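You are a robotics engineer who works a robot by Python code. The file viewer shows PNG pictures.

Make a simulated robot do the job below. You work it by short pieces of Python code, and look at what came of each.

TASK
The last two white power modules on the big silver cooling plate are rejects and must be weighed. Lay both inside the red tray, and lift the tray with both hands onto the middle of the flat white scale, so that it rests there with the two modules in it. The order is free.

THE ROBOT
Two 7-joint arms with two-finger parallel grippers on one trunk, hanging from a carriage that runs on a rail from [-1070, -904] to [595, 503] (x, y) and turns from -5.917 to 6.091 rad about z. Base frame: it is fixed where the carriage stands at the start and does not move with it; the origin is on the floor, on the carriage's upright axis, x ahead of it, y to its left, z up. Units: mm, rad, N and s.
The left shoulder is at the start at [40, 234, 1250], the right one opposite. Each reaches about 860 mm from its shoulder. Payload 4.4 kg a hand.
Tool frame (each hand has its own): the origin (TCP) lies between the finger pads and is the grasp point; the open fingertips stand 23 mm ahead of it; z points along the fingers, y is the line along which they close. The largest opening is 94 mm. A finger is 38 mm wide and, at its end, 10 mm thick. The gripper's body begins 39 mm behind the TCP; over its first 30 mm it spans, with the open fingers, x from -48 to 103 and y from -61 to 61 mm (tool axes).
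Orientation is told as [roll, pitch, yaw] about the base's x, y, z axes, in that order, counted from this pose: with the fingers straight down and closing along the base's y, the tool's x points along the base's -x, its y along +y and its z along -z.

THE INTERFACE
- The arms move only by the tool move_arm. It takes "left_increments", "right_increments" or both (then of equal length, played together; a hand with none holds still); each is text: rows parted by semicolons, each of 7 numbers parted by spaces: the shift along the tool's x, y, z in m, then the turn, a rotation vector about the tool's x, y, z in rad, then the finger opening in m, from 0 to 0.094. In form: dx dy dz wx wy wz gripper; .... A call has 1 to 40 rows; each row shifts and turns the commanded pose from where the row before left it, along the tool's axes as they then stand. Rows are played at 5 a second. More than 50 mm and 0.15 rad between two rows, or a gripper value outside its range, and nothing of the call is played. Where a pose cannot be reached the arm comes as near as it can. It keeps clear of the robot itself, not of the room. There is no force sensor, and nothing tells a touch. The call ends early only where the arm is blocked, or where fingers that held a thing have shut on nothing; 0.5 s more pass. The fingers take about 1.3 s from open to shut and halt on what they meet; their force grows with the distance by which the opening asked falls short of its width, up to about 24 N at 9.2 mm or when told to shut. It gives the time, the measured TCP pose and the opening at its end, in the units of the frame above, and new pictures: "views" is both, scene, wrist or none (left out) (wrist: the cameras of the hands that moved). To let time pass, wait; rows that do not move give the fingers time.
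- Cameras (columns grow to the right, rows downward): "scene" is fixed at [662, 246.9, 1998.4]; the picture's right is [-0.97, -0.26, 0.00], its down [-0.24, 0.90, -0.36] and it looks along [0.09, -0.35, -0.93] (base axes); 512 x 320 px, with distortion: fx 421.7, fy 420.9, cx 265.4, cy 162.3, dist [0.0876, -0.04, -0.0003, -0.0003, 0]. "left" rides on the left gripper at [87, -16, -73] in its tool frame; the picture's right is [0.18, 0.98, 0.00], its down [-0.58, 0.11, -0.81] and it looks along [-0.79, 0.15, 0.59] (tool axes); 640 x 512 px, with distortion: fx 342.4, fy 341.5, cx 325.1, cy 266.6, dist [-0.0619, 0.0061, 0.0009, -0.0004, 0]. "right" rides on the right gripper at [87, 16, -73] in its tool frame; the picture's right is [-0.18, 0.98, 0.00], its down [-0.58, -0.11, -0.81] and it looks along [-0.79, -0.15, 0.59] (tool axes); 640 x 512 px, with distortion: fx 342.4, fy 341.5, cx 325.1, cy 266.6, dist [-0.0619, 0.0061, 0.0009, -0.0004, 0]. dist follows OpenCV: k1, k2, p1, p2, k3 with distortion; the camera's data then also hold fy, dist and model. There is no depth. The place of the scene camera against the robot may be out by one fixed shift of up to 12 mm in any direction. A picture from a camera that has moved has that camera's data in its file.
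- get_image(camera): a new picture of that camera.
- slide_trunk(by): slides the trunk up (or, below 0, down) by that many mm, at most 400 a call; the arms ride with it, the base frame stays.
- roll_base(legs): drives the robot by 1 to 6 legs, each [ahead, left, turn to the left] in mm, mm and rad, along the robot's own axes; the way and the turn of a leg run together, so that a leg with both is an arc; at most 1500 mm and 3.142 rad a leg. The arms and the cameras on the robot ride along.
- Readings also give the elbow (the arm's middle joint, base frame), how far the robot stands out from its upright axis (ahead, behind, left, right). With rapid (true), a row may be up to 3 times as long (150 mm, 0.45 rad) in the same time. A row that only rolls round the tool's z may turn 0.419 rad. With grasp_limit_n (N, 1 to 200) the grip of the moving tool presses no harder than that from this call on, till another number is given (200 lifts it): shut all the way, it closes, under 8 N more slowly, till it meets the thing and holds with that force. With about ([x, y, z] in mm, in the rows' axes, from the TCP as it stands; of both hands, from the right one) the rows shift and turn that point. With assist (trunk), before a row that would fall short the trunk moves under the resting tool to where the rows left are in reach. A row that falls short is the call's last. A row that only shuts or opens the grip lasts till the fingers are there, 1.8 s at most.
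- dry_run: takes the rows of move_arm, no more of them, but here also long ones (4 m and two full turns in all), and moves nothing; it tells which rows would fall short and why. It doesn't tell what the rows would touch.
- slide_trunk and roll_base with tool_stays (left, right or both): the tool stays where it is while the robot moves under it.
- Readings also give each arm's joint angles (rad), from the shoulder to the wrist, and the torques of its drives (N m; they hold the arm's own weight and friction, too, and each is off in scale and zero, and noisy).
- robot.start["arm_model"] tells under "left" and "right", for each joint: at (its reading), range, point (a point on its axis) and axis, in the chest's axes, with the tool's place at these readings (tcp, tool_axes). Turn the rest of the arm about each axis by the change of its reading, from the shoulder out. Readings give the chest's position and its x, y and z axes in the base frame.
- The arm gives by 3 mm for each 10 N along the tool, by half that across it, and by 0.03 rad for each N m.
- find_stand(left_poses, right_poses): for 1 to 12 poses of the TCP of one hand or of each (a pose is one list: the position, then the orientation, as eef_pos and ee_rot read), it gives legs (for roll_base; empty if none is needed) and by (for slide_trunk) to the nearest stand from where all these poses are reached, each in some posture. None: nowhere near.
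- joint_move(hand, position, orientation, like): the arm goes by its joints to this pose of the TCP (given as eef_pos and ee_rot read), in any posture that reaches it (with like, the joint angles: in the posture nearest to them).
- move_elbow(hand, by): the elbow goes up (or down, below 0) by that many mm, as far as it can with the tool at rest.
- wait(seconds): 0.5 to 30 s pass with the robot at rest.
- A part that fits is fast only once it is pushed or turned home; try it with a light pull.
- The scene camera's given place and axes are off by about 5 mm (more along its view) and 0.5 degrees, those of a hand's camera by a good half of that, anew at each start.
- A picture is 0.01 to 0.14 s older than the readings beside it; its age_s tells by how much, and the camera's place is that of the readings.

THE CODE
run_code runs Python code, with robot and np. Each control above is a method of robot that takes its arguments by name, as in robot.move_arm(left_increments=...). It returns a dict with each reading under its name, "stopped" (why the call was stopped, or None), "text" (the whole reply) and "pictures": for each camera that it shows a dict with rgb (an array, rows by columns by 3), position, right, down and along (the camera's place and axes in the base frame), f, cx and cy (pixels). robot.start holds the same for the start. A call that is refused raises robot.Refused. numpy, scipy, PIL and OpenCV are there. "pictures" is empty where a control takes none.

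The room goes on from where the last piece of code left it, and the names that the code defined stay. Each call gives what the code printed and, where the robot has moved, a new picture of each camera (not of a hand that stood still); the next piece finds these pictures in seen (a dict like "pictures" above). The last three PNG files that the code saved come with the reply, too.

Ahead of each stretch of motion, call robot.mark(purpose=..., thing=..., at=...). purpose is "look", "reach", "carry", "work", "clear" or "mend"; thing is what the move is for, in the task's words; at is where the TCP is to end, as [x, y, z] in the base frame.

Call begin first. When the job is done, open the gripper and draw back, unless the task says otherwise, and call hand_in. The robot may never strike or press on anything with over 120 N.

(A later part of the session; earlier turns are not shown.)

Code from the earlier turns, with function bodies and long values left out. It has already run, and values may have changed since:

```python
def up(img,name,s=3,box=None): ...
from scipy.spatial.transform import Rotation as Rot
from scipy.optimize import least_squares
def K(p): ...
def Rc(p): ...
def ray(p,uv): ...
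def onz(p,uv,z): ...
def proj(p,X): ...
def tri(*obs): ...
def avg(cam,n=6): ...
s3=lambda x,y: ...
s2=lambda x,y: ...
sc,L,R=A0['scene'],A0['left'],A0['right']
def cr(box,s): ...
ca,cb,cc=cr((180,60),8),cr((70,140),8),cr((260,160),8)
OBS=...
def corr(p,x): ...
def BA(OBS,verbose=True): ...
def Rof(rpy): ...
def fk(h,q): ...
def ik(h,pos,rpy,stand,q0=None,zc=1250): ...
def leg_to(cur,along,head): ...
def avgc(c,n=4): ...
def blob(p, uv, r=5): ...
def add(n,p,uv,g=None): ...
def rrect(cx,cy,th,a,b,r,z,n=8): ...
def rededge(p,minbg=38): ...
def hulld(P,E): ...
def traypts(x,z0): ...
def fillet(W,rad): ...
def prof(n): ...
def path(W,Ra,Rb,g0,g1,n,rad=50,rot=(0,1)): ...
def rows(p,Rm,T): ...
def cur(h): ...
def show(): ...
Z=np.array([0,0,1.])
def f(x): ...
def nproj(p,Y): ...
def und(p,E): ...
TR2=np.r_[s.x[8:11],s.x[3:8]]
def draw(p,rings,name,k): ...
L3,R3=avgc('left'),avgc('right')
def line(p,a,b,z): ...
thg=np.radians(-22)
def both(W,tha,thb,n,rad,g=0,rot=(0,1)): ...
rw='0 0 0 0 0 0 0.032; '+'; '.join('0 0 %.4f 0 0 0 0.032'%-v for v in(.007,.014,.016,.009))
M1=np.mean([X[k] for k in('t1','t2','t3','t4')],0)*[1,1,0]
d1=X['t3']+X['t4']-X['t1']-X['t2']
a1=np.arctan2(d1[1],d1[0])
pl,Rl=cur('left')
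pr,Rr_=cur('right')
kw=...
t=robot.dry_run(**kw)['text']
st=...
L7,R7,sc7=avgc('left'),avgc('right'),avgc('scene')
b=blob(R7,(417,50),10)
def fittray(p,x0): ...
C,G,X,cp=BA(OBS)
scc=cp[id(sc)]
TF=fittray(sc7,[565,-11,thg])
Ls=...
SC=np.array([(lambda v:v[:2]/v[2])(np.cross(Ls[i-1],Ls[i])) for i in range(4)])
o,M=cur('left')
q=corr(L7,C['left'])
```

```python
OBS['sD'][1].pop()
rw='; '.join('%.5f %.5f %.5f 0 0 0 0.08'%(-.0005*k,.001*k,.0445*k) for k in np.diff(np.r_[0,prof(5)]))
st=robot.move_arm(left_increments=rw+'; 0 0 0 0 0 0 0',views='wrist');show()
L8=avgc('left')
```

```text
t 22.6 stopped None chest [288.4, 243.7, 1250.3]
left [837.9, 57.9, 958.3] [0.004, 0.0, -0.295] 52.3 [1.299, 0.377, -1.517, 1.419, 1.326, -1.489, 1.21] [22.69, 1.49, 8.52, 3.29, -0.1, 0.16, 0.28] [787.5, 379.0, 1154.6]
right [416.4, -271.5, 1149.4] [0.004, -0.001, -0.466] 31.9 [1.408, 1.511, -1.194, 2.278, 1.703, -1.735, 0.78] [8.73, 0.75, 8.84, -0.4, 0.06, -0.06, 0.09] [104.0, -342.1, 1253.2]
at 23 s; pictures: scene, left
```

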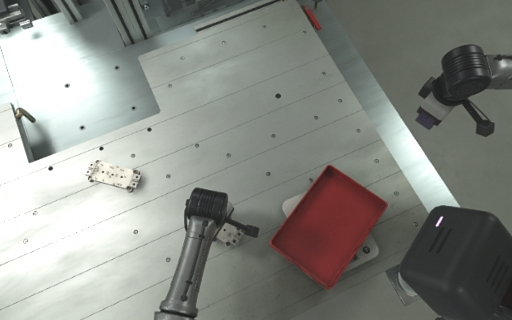

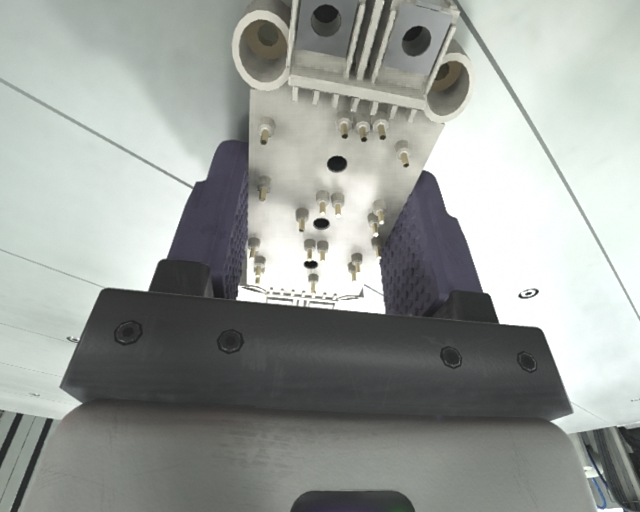

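```python
tF=np.array([566,-11.5,0]);aF=TF[2];eF=np.array([-np.sin(aF),np.cos(aF),0])
P1,P2=tF-45*eF,tF+45*eF
pl,Rl=cur('left');Ra=Rof([0,0,-.296])
kw=dict(left_increments=rows(pl,Ra,path([pl,pl*[1,1,0]+1036*Z,P1+1036*Z,P1+994*Z],Ra,Rof([0,0,aF]),0,0,17,rad=32,rot=(.15,.85))))
t=robot.dry_run(**kw)['text'];print(t)
if 'every row' in t:
    robot.mark(purpose='carry',thing='near white power module into the red tray',at=[float(v) for v in P1+981*Z])
    st=robot.move_arm(**kw);show();print(P1)
L9=avgc('left');sc9=avgc('scene');print(fittray(sc9,TF))
print(blob(L8,(337,163),13),blob(L9,(337,163),13))
```

```text
every row is in reach
t 26.4 stopped None chest [288.3, 243.8, 1249.7]
left [549.6, -51.6, 991.8] [0.002, -0.003, -0.38] 52.3 [1.292, -0.07, -1.58, 1.695, 1.295, -1.62, 1.84] [18.87, -1.1, 10.13, 2.69, 0.05, 0.26, 0.12] [723.3, 226.6, 1148.9]
right [416.3, -271.4, 1149.3] [0.004, -0.001, -0.466] 31.9 [1.408, 1.51, -1.194, 2.276, 1.705, -1.737, 0.78] [8.51, 1.61, 8.36, -0.23, 0.18, 0.08, 0.13] [102.4, -339.9, 1252.5]
[549.277 -53.277   0.   ]
[568.275 -12.245  -0.376]
(np.float64(336.61473274590725), np.float64(163.28057057168706)) (np.float64(336.6643168373945), np.float64(163.60690771145423))
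at 26 s; pictures: scene, left
```

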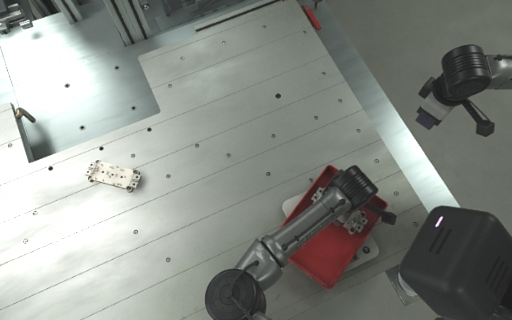

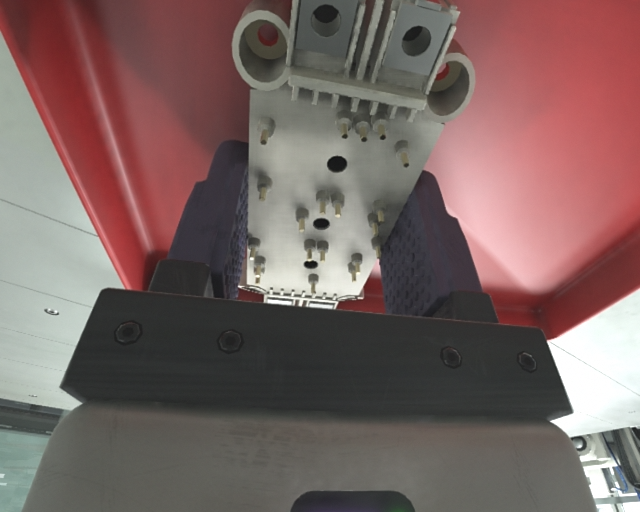

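```python
rw='; '.join('0 0 %.4f 0 0 0 0'%v for v in(.004,.005,.003,.0015))
st=robot.move_arm(left_increments=rw);show()
L10=avgc('left');print(blob(L9,(337,163),13),blob(L10,(337,163),13),blob(L9,(416,40),20),blob(L10,(416,40),20))
```

```text
t 27.3 stopped None chest [288.4, 243.7, 1249.7]
left [549.4, -50.9, 980.1] [0.002, -0.001, -0.38] 52.3 [1.276, -0.07, -1.593, 1.684, 1.278, -1.606, 1.833] [17.67, -1.62, 8.31, 3.81, -0.2, 0.08, 0.17] [717.5, 225.6, 1135.8]
right [416.4, -271.4, 1149.4] [0.004, -0.001, -0.466] 31.9 [1.408, 1.51, -1.194, 2.278, 1.705, -1.737, 0.78] [8.88, 0.83, 8.36, -0.58, 0.09, -0.06, 0.14] [102.4, -339.9, 1252.5]
(np.float64(336.6643168373945), np.float64(163.60690771145423)) (np.float64(336.7128863317809), np.float64(163.59428194894406)) (np.float64(415.6239630526068), np.float64(39.98811561728161)) (np.float64(415.574403348898), np.float64(40.01832401924331))
at 27 s; pictures: scene, left
```

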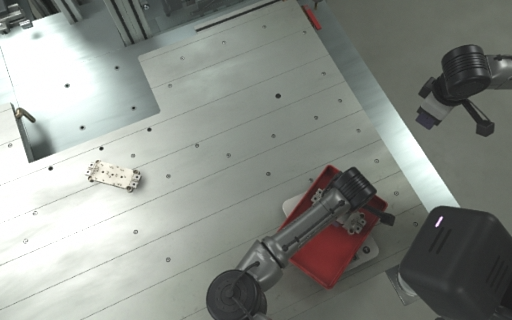

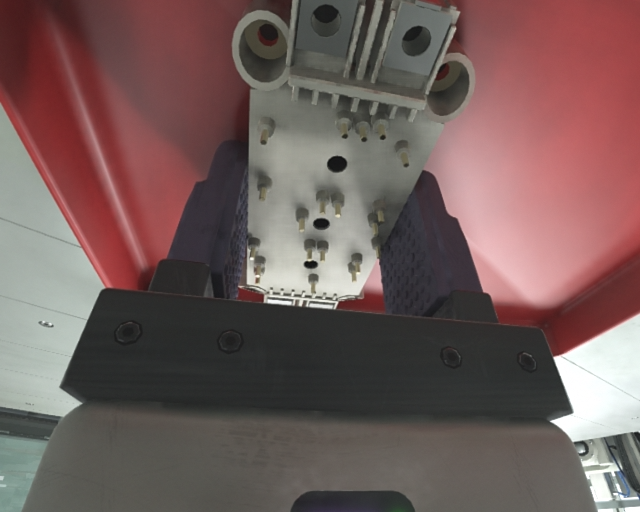

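```python
sc10=avgc('scene')
robot.mark(purpose='clear',thing='near white power module',at=[770.0,60.0,1070.0])
pl,Rl=cur('left')
kw=dict(left_increments='0 0 0 0 0 0 0.074; '+rows(pl,Rl,path([pl,pl*[1,1,0]+1060*Z,[770,60,1070]],Rl,Rof([0,0,.25]),74,78,12,rad=45,rot=(.2,1))))
t=robot.dry_run(**kw)['text'];print(t)
if 'every row' in t:
    st=robot.move_arm(**kw);show()
    sc11=avgc('scene');print(fittray(sc11,TF))
    up(np.hstack([p['rgb'][235:280,335:380] for p in(sc9,sc10,sc11)]),'a.png',8)
    up(sc11['rgb'],'b.png',6,(230,140,420,320))
```

```text
every row is in reach
t 30.8 stopped None chest [288.3, 243.7, 1249.5]
left [771.0, 59.4, 1069.1] [0.0, -0.004, 0.248] 78.1 [1.396, 0.394, -1.393, 1.698, 1.422, -1.702, 1.986] [21.95, 2.04, 8.96, 2.9, -0.03, 0.06, 0.07] [797.1, 381.5, 1193.3]
right [416.3, -271.5, 1149.4] [0.004, -0.001, -0.466] 31.9 [1.408, 1.51, -1.194, 2.276, 1.705, -1.738, 0.78] [8.85, 0.59, 8.77, -0.87, 0.06, -0.01, 0.15] [102.4, -339.9, 1252.5]
[568.002 -11.274  -0.382]
at 31 s; pictures: scene, left, a.png, b.png
```

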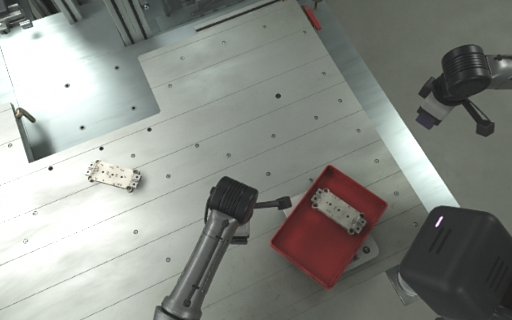

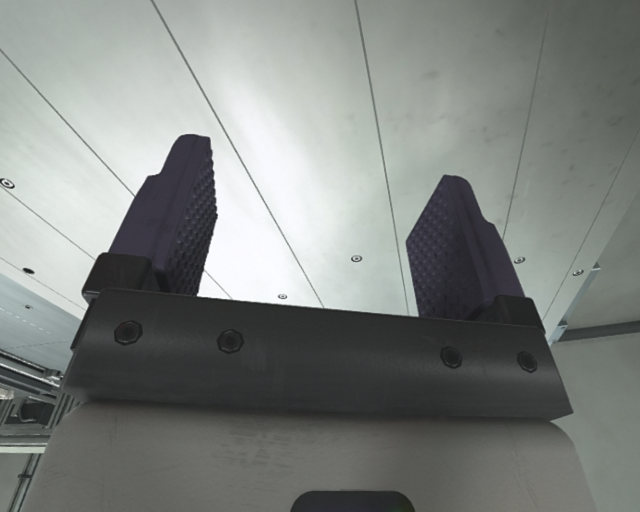

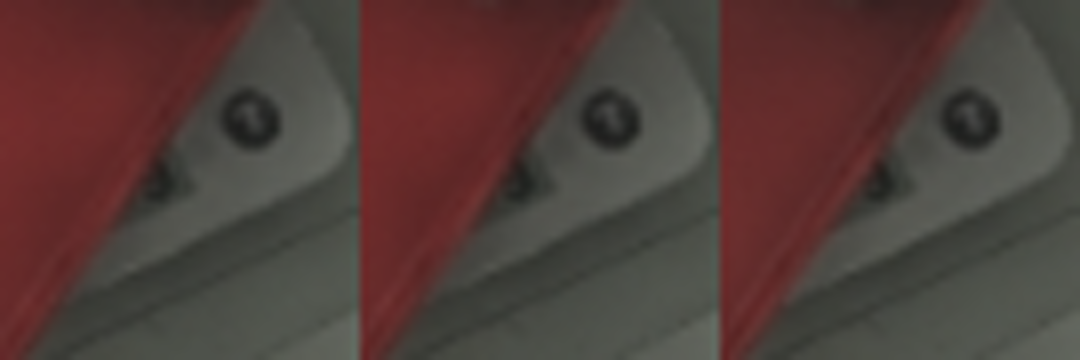

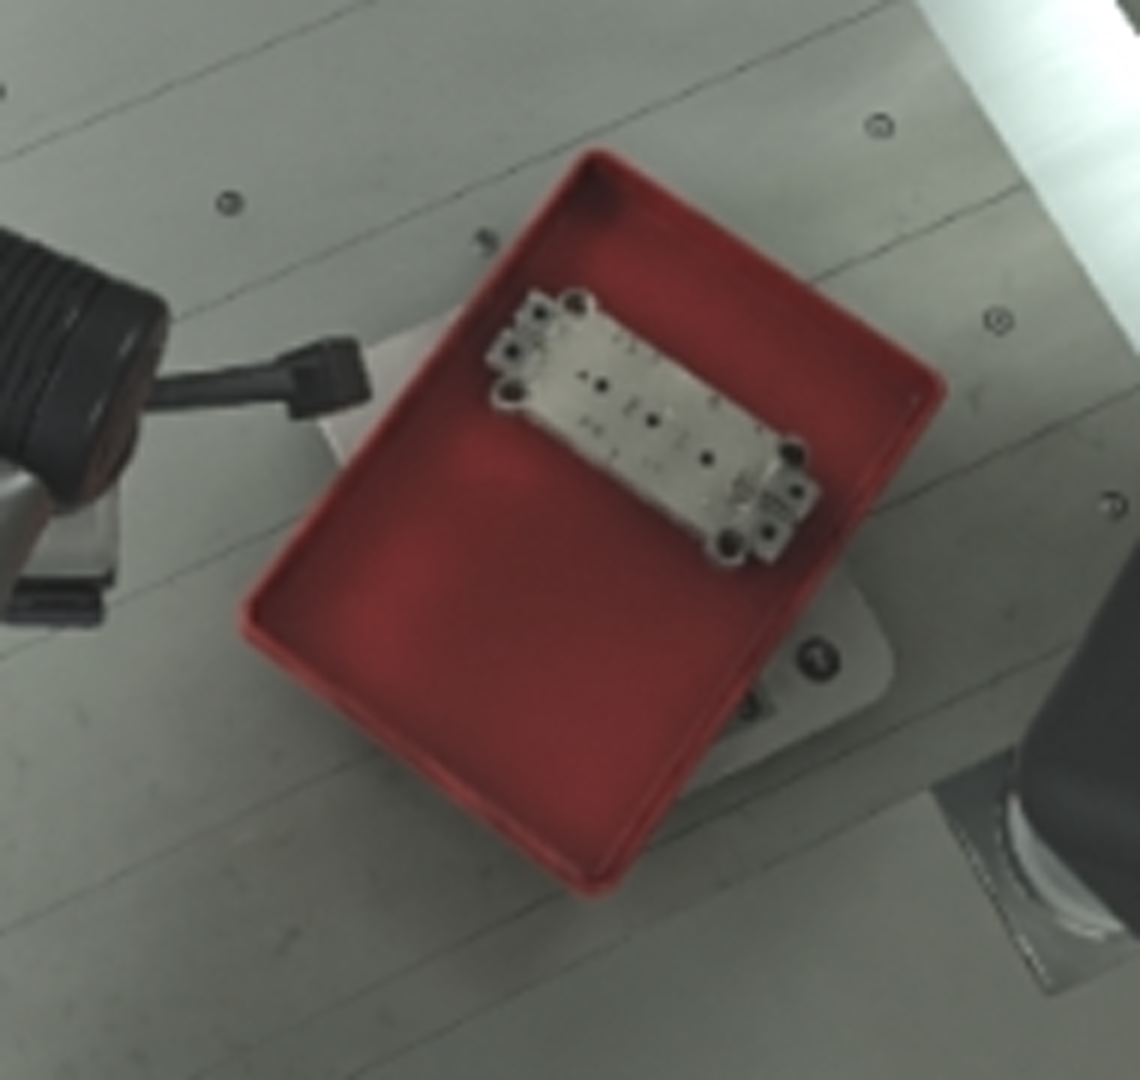

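```python
C,G,X,cp=BA(OBS,False);scc=cp[id(sc)]
Y=np.array([onz(scc,cb(*q),G['term']) for q in[(172,198),(143,256),(536,296),(511,354)]]);M2=Y.mean(0)*[1,1,0]-[1.5,1,0];d2=Y[0]+Y[1]-Y[2]-Y[3];a2=np.arctan2(d2[1],d2[0]);print(M2,np.degrees(a2))
robot.mark(purpose='reach',thing='far white power module',at=[float(v) for v in M2+958*Z])
st=robot.roll_base(legs=[leg_to(st['robot x, y, heading'],625,np.radians(-66))]);show();print(st['robot x, y, heading'])
pl,Rl=cur('left')
kw=dict(left_increments=rows(pl,Rl,path([pl,M2+1050*Z,M2+1003*Z],Rl,Rof([0,0,a2]),78,78,15,rad=60)))
t=robot.dry_run(left_increments=kw['left_increments']+'; 0 0 0.045 0 0 0 0.078')['text'];print(t)
if 'every row' in t and not st['stopped']:
    st=robot.move_arm(**kw);show()
```

```text
[[ 3.447 12.343 -1.791  0.001  0.001 -0.002]
 [ 0.665  1.692 -0.749  0.     0.003 -0.001]
 [-0.243 -1.662  0.186  0.003  0.004  0.001]] {'plate': np.float64(931.44123030961), 'scale': np.float64(950.0693705553971), 'term': np.float64(948.545847232147), 'top': np.float64(948.4305776304265)} [1.847 1.921 1.865 1.856] 13.294408132104346
[1136.177   -0.082    0.   ] -0.47195982960138516
t 33.4 stopped None chest [478.9, 404.7, 1250.9]
left [733.1, -46.5, 1069.1] [0.001, -0.003, -0.447] 78.1 [1.398, 0.394, -1.393, 1.698, 1.422, -1.702, 1.986] [21.23, 1.65, 9.8, 2.07, -0.04, 0.03, 0.19] [957.7, 187.1, 1192.9]
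right [249.5, -72.4, 1150.4] [0.003, -0.002, -1.158] 31.9 [1.408, 1.51, -1.194, 2.276, 1.705, -1.738, 0.78] [8.68, 0.06, 8.9, -0.43, 0.0, 0.0, 0.19] [-37.7, 72.4, 1253.7]
[476.7, 403.4, -1.15]
every row is in reach
t 36.7 stopped None chest [479.1, 404.7, 1251.0]
left [1135.0, -2.1, 1001.2] [0.004, -0.005, -0.008] 78.1 [1.316, 0.799, -1.342, 1.058, 1.391, -1.525, 1.386] [21.55, 5.83, 7.15, 2.35, -0.16, 0.09, 0.27] [1046.5, 313.0, 1184.2]
right [249.6, -72.2, 1150.5] [0.003, -0.002, -1.158] 31.9 [1.408, 1.51, -1.194, 2.276, 1.705, -1.738, 0.78] [8.94, 0.67, 9.09, -0.39, 0.21, 0.02, 0.27] [-37.7, 72.4, 1253.7]
at 37 s; pictures: scene, right, left
```

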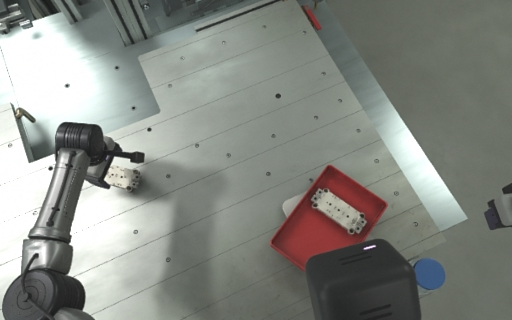

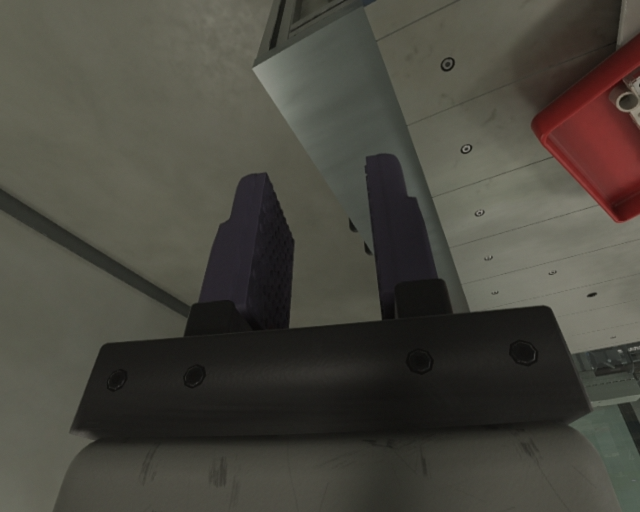

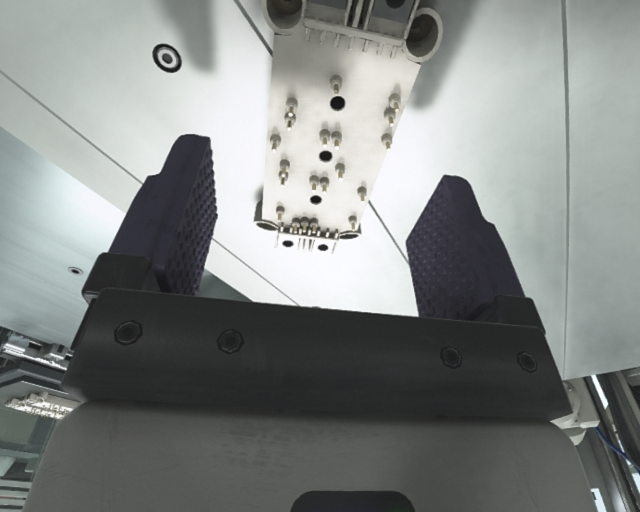

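```python
L12,sc12,R12=avgc('left'),avgc('scene'),avgc('right')
o,M=cur('left');q=corr(L12,C['left'])
pts=[blob(L12,(337,103),10),blob(L12,(325,156),8),blob(L12,(316,200),7),blob(L12,(287,243),6),blob(L12,(323,247),6)]
Y=np.array([(M.T@(onz(q,uv,G['top'])-o)) for uv in pts]);print(Y)
print('tips',[(M.T@(onz(q,uv,o[2]-22)-o)).round(1) for uv in[(209,137),(217,212),(443,177),(406,241)]])
print(proj(q,X['sK']),blob(L12,(167,58),19))
print(tri((corr(sc12,C['scene']),(428,259)),(corr(R12,C['right']),(370,3))))
up(sc12['rgb'],'a.png',6,(340,200,512,320))
```

```text
[[ 22.844   2.386  52.666]
 [ -2.118   2.432  52.791]
 [-28.526   2.402  52.923]
 [-65.287  -7.936  53.065]
 [-65.147  12.775  53.147]]
tips [array([ 20. , -39.7,  21.7]), array([-14.2, -39.2,  21.9]), array([18.7, 41.5, 22.1]), array([-17.5,  41.5,  22.3])]
[[167.973  59.127]] (np.float64(166.46954913360725), np.float64(57.83200106447746))
(array([288.64 , -42.796, 866.885]), [25.3, 25.3])
at 37 s; pictures: a.png
```

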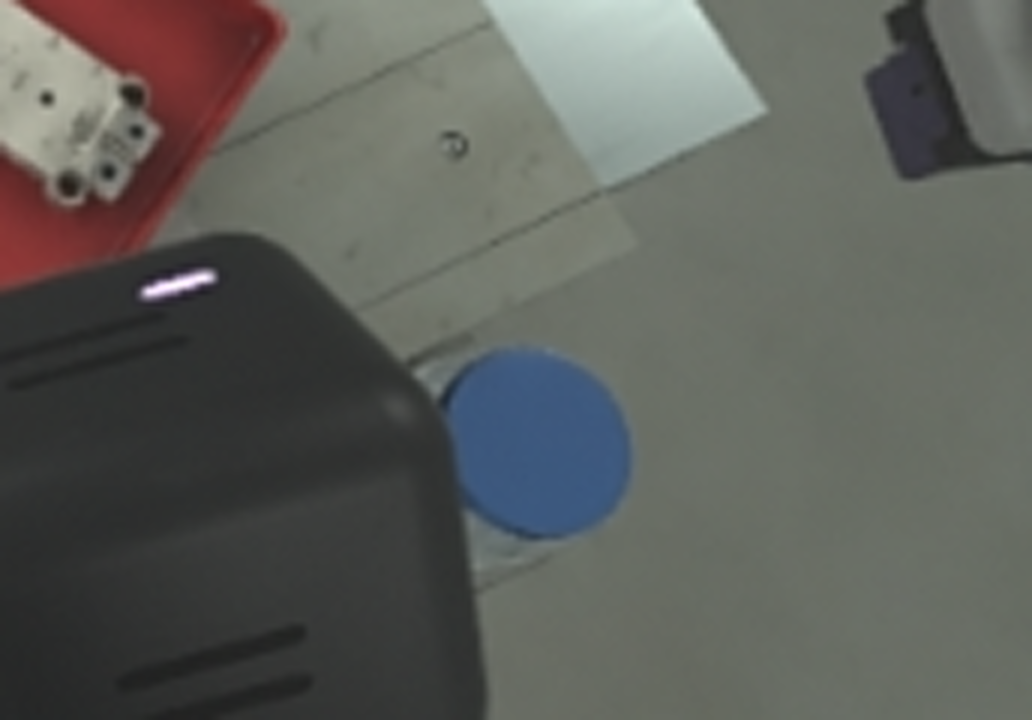

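```python
rw='; '.join('%.5f %.5f %.5f 0 0 0 0.078'%(-.002*k,.0013*k,.0432*k) for k in np.diff(np.r_[0,prof(5)]))
st=robot.move_arm(left_increments=rw+'; 0 0 0 0 0 0 0');show()
L13=avgc('left');print(blob(L13,(337,165),13),blob(L13,(321,223),10),blob(L8,(321,223),10))
pl,Rl=cur('left');Ra=Rof([0,0,-.008]);zg=pl[2]
kw=dict(left_increments=rows(pl,Ra,path([pl,pl+78*Z,P2+(zg+78)*Z,P2+(zg+36)*Z],Ra,Rof([0,0,aF]),0,0,22,rad=32,rot=(.15,.85))))
print(robot.dry_run(left_increments=kw['left_increments']+'; 0 0 0.014 0 0 0 0')['text'],P2)
```

```text
t 39.3 stopped None chest [479.2, 404.6, 1251.0]
left [1138.5, 0.8, 959.3] [0.004, -0.003, -0.01] 52.2 [1.25, 0.778, -1.339, 1.004, 1.374, -1.456, 1.354] [22.26, 5.28, 7.11, 3.16, 0.11, 0.1, 0.11] [1042.1, 307.7, 1166.9]
right [249.6, -72.3, 1150.5] [0.003, -0.002, -1.158] 31.9 [1.408, 1.51, -1.194, 2.276, 1.705, -1.738, 0.78] [8.88, 0.42, 8.85, -0.61, 0.13, 0.01, 0.25] [-37.7, 72.4, 1253.7]
(np.float64(336.1489772566968), np.float64(162.43895672345963)) (np.float64(321.69794664527114), np.float64(219.4816018299757)) (np.float64(320.8872248880682), np.float64(223.4395101957375))
every row is in reach [582.723  30.277   0.   ]
at 39 s; pictures: scene, left
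```

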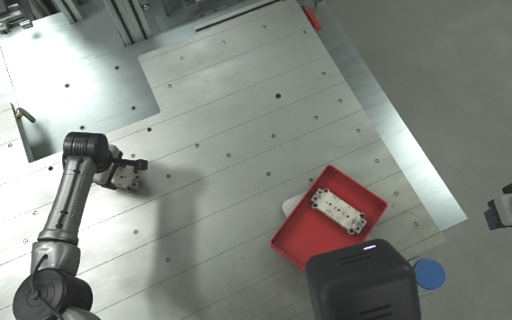

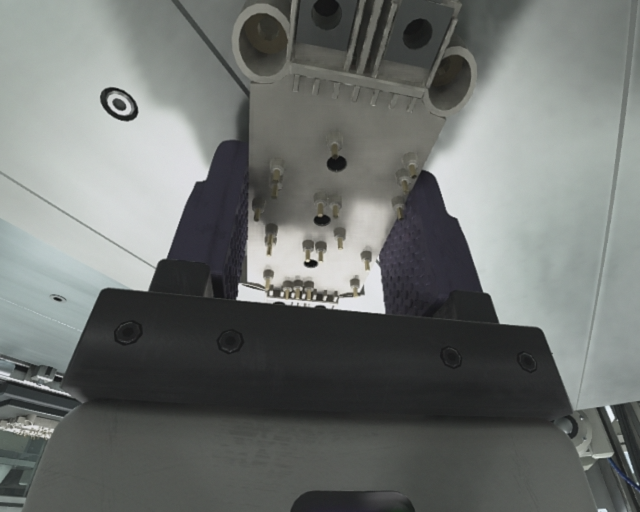

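```python
robot.mark(purpose='carry',thing='far white power module into the red tray',at=[float(v) for v in P2+981*Z])
st=robot.move_arm(**kw);show();print(P2)
L14=avgc('left');sc14=avgc('scene')
print(blob(L13,(417,33),20),blob(L14,(417,33),20))
T=traypts(np.r_[tF[:2],aF,TR2[3:]],G['scale']);draw(corr(L14,C['left']),(T[:32],),'a.png',2)
```

```text
t 44.2 stopped None chest [480.8, 404.6, 1249.4]
left [585.8, 30.8, 995.2] [0.003, -0.003, -0.379] 52.2 [1.253, 0.178, -1.513, 1.895, 1.276, -1.67, 2.466] [20.32, -0.33, 9.81, 3.66, 0.17, 0.07, 0.11] [890.2, 150.7, 1133.9]
right [249.6, -72.1, 1150.5] [0.003, -0.002, -1.158] 31.9 [1.41, 1.51, -1.192, 2.276, 1.709, -1.74, 0.78] [9.05, 0.24, 8.89, -0.85, 0.11, 0.09, 0.17] [-35.1, 76.1, 1252.6]
[582.723  30.277   0.   ]
(np.float64(416.94512498386945), np.float64(32.92597042117994)) (np.float64(416.85770491261957), np.float64(33.02249849344131))
at 44 s; pictures: scene, left, a.png
```

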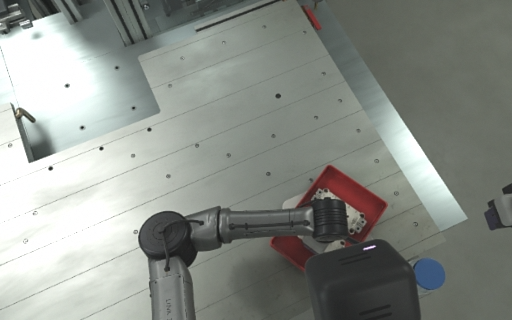

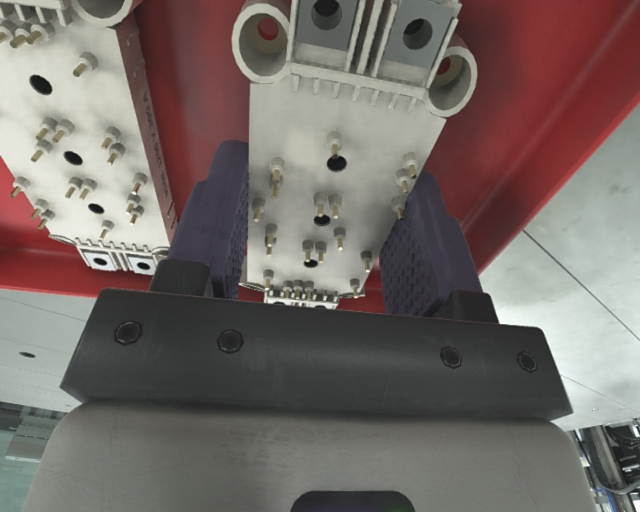

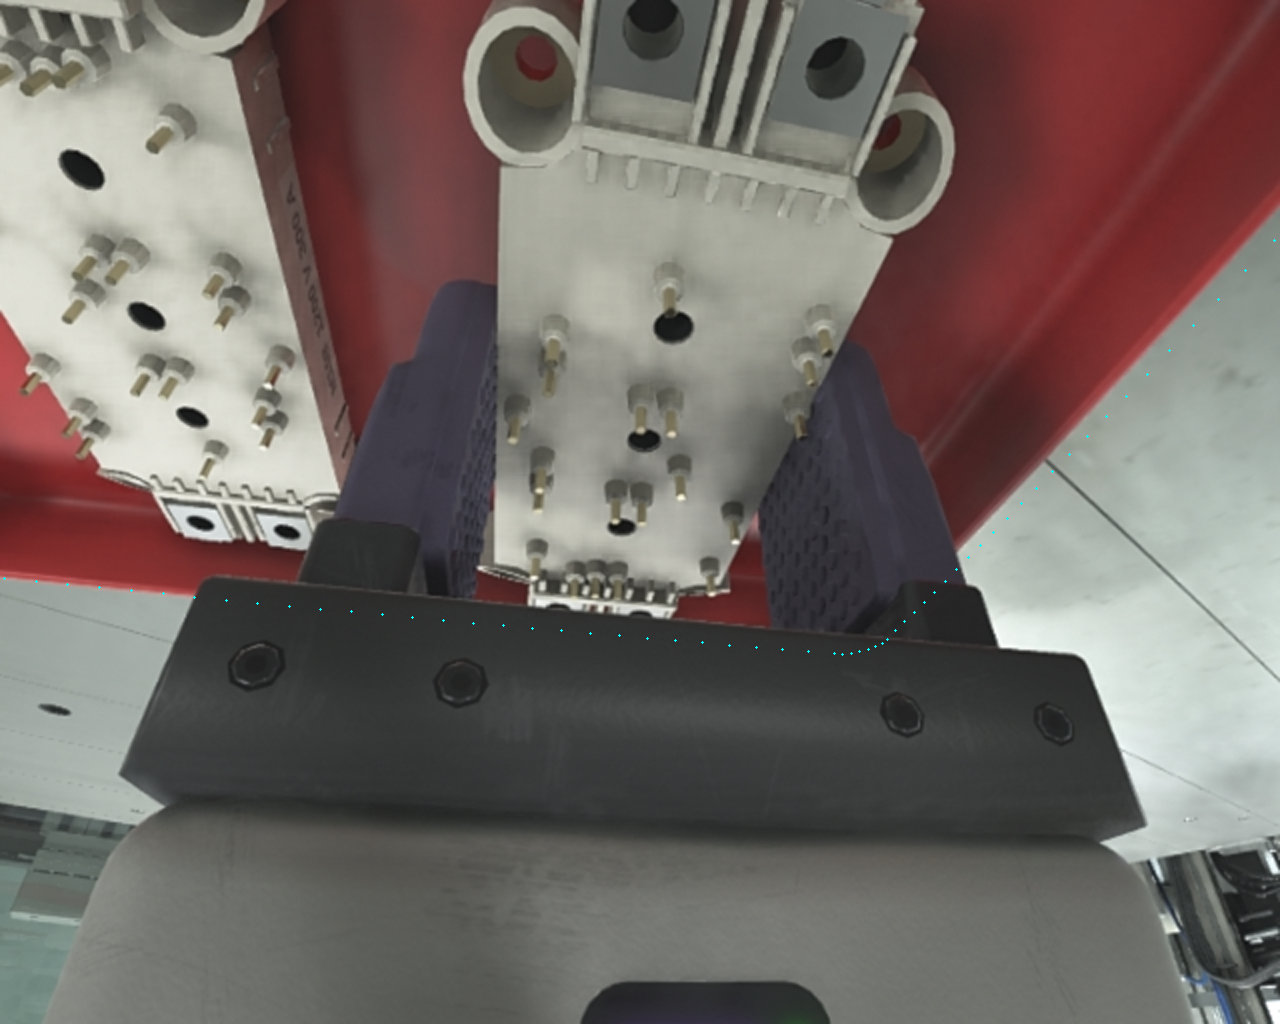

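```python
Pm=np.array([X[k] for k in('h1','h2','h3','t3','t4','t1','t2')])-X['h2'];Pm=Pm@Rof([0,0,a1])
def posefit(p,o,M,idx,uvs,x0):
    q=corr(p,C['left'])
    s=least_squares(lambda x:(proj(q,(Pm[idx]@Rot.from_euler('z',x[3]).as_matrix().T+x[:3])@M.T+o)-uvs).ravel(),x0);return s.x,abs(s.fun).max()
o,M=cur('left')
a_=posefit(L14,o,M,[0,1,2,3,4],np.array([s2(82,169),s2(147,316),s2(192,417),s2(200,522),s2(285,532)]),[0,-90,20,0]);print(a_)
b_=posefit(L14,o,M,[0,1,2,5,6],np.array([(336.7,163.4),(321,223.5),(310,264),(326,20),(416,40)]),[0,0,10,0]);print('m1 in hand',b_)
dz=float(np.clip(a_[0][2]-b_[0][2]+1,12.5,16));print(dz)
rw='; '.join('0 0 %.4f 0 0 0 0'%(v*dz/1000) for v in(.3,.37,.22,.11))
st=robot.move_arm(left_increments=rw);show()
L15=avgc('left');print(blob(L14,(417,33),20),blob(L15,(417,33),20))
o,M=cur('left');q=corr(L15,C['left']);x=a_[0]-[0,0,dz-1,0]
uv=proj(q,(Pm[:3]@Rot.from_euler('z',x[3]).as_matrix().T+x[:3])@M.T+o);print(uv)
up(L15['rgb'],'a.png',2)
```

```text
(array([  0.786, -91.193,  25.462,   0.003]), np.float64(0.3641797773305768))
m1 in hand (array([-1.825, -2.058, 11.032,  0.005]), np.float64(0.615322652792031))
15.430483101726706
t 45.1 stopped None chest [480.6, 404.5, 1249.4]
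left [583.2, 29.8, 981.1] [0.004, -0.001, -0.38] 52.2 [1.234, 0.175, -1.531, 1.881, 1.25, -1.655, 2.461] [20.53, 0.22, 9.19, 3.69, -0.02, 0.06, 0.14] [885.0, 157.4, 1128.9]
right [249.5, -72.2, 1150.5] [0.003, -0.002, -1.158] 31.9 [1.41, 1.51, -1.192, 2.276, 1.709, -1.74, 0.78] [8.35, 0.53, 8.56, -0.77, 0.09, 0.05, 0.15] [-35.1, 76.1, 1252.6]
(np.float64(416.85770491261957), np.float64(33.02249849344131)) (np.float64(416.84116722423767), np.float64(33.088283029342065))
[[ 15.242 108.474]
 [ 54.044 182.483]
 [ 81.128 232.294]]
at 45 s; pictures: scene, left, a.png
```

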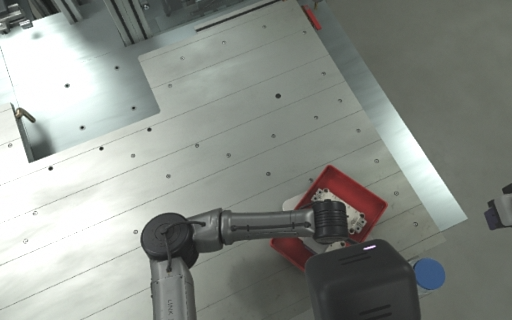

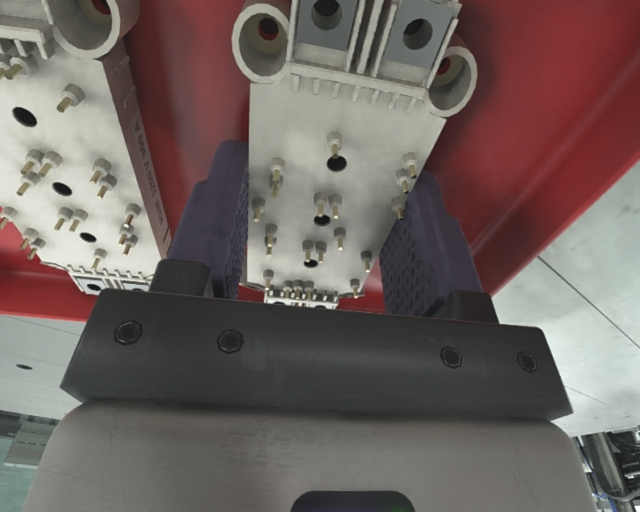

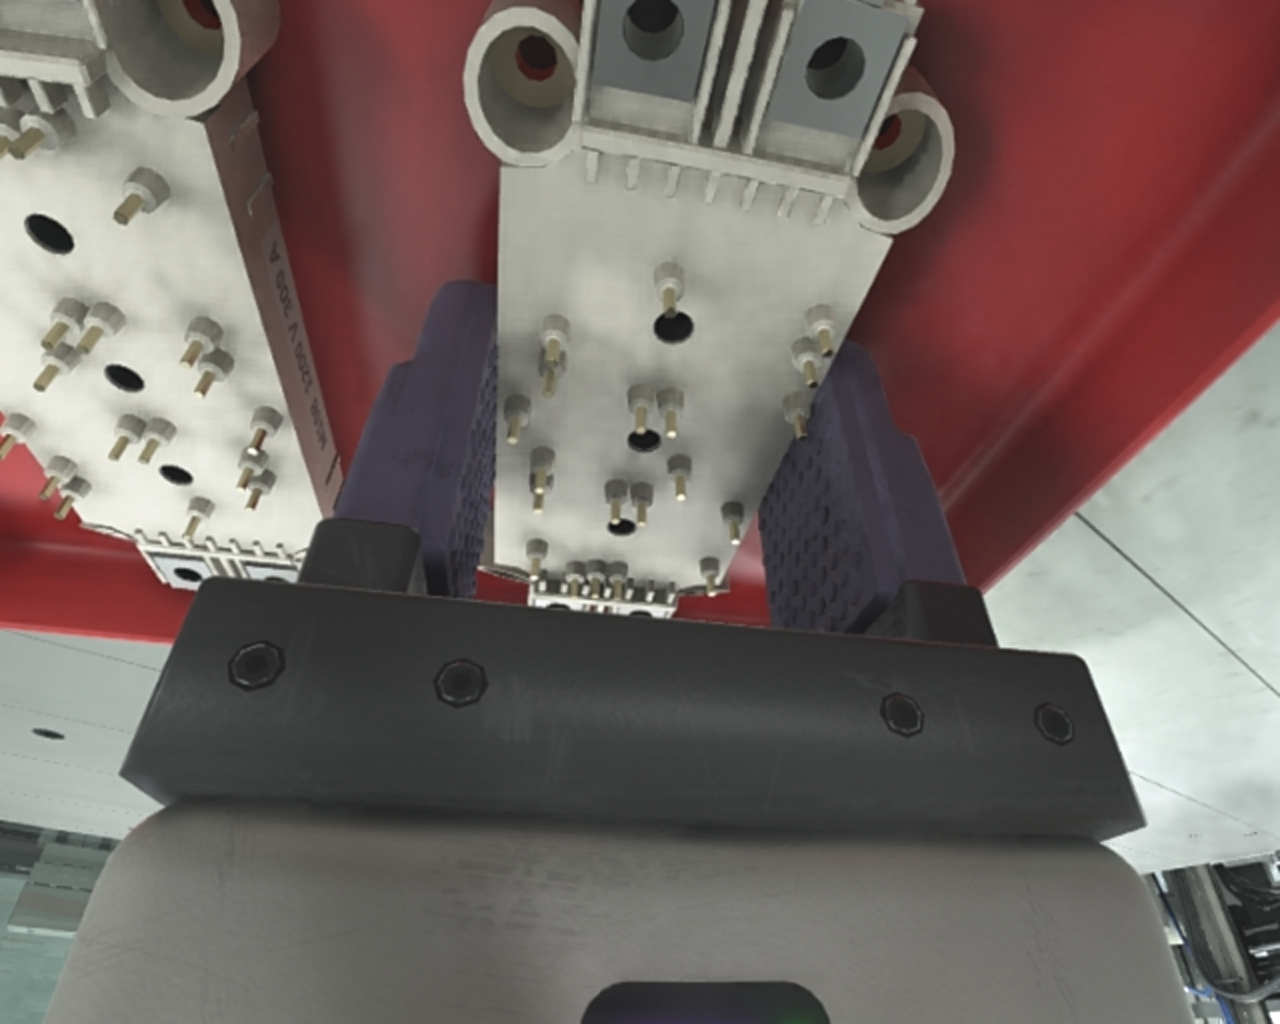

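```python
c_=posefit(L15,o,M,[0,1,2,3],np.array([s2(50,234),s2(124,378),s2(176,475),s2(187,574)]),a_[0]);print(c_)
if c_[0][2]-b_[0][2]<1.8:
    pl,Rl=cur('left')
    kw=dict(left_increments='0 0 0 0 0 0 0.070; '+rows(pl,Rl,path([pl,pl*[1,1,0]+1075*Z,[770,100,1150]],Rl,Rof([0,0,-.6]),70,70,11,rad=45,rot=(.3,1))))
    t=robot.dry_run(**kw)['text'];print(t)
    if 'every row' in t:
        robot.mark(purpose='clear',thing='far white power module',at=[770.0,100.0,1150.0])
        st=robot.move_arm(**kw);show()
        sc16=avgc('scene');R16=avgc('right');print('tray',fittray(sc16,TF),'before',fittray(sc7,TF))
        Ls=[line(scc,cc(*a),cc(*b),G['scale']-1) for a,b in[((220,320),(560,158)),((665,202),(940,695)),((920,778),(550,961)),((448,930),(190,420))]]
        print('scale',np.array([(lambda v:v[:2]/v[2])(np.cross(Ls[i-1],Ls[i])) for i in range(4)]).mean(0))
        up(sc16['rgb'],'b.png',6,(230,140,420,320));up(R16['rgb'],'c.png',1)
```

```text
(array([ -1.097, -89.173,  10.446,   0.003]), np.float64(0.1341453962560024))
every row is in reach
t 48.3 stopped None chest [479.6, 404.4, 1251.9]
left [769.6, 99.2, 1150.7] [-0.008, -0.001, -0.598] 70.3 [1.545, 0.723, -1.344, 2.213, 1.677, -1.744, 2.054] [17.29, 1.07, 8.44, 0.35, 0.0, 0.17, 0.22] [1039.9, 277.3, 1249.5]
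right [249.5, -72.3, 1150.5] [0.003, -0.002, -1.158] 31.9 [1.405, 1.511, -1.196, 2.278, 1.702, -1.733, 0.78] [9.34, 0.66, 9.19, -0.39, 0.15, -0.08, 0.21] [-37.1, 76.5, 1254.4]
tray [565.861 -11.086  -0.378] before [565.824 -11.252  -0.38 ]
scale [561.733  -8.337]
at 48 s; pictures: scene, left, b.png, c.png
```

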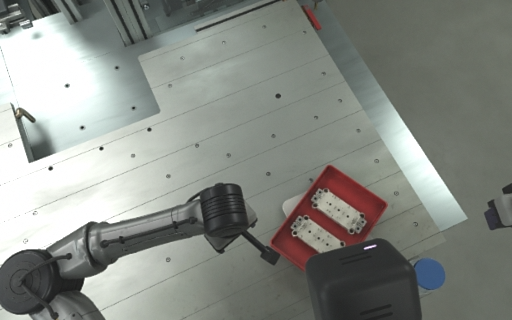

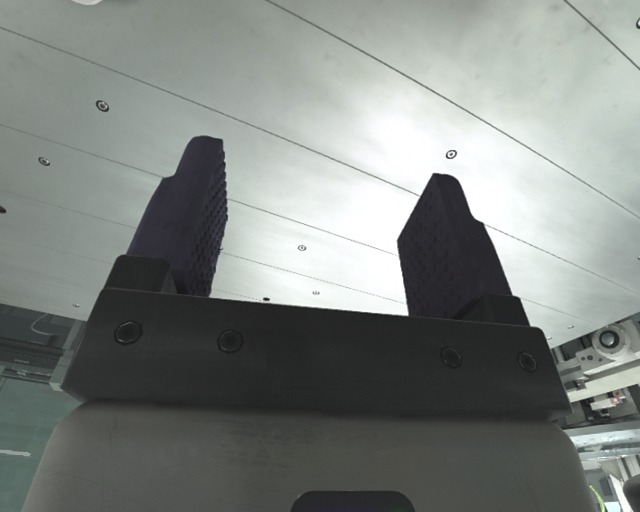

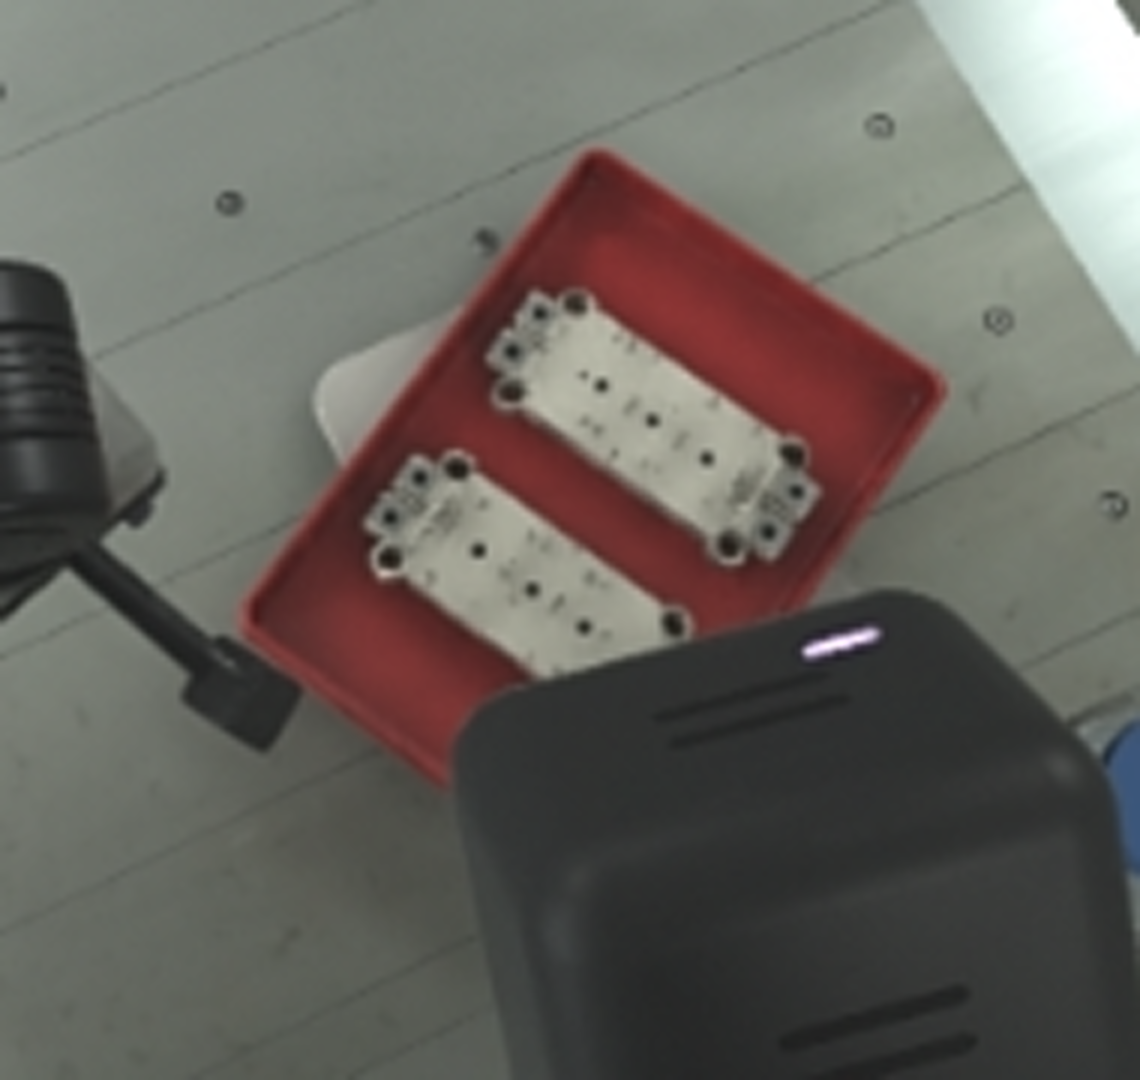

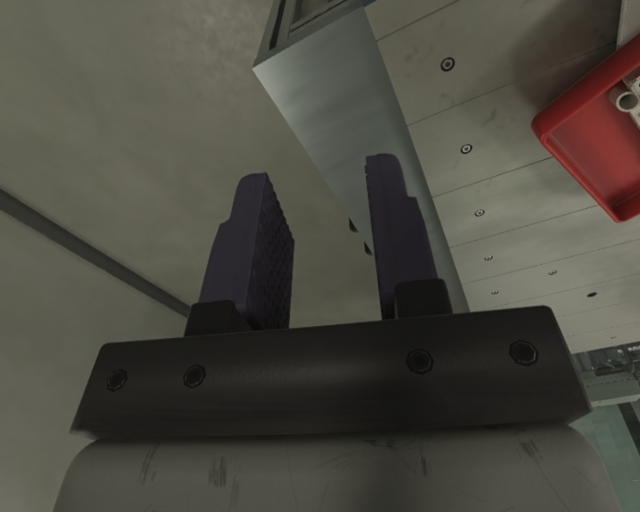

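Request:
hand_in()

```text
Handed in.
```

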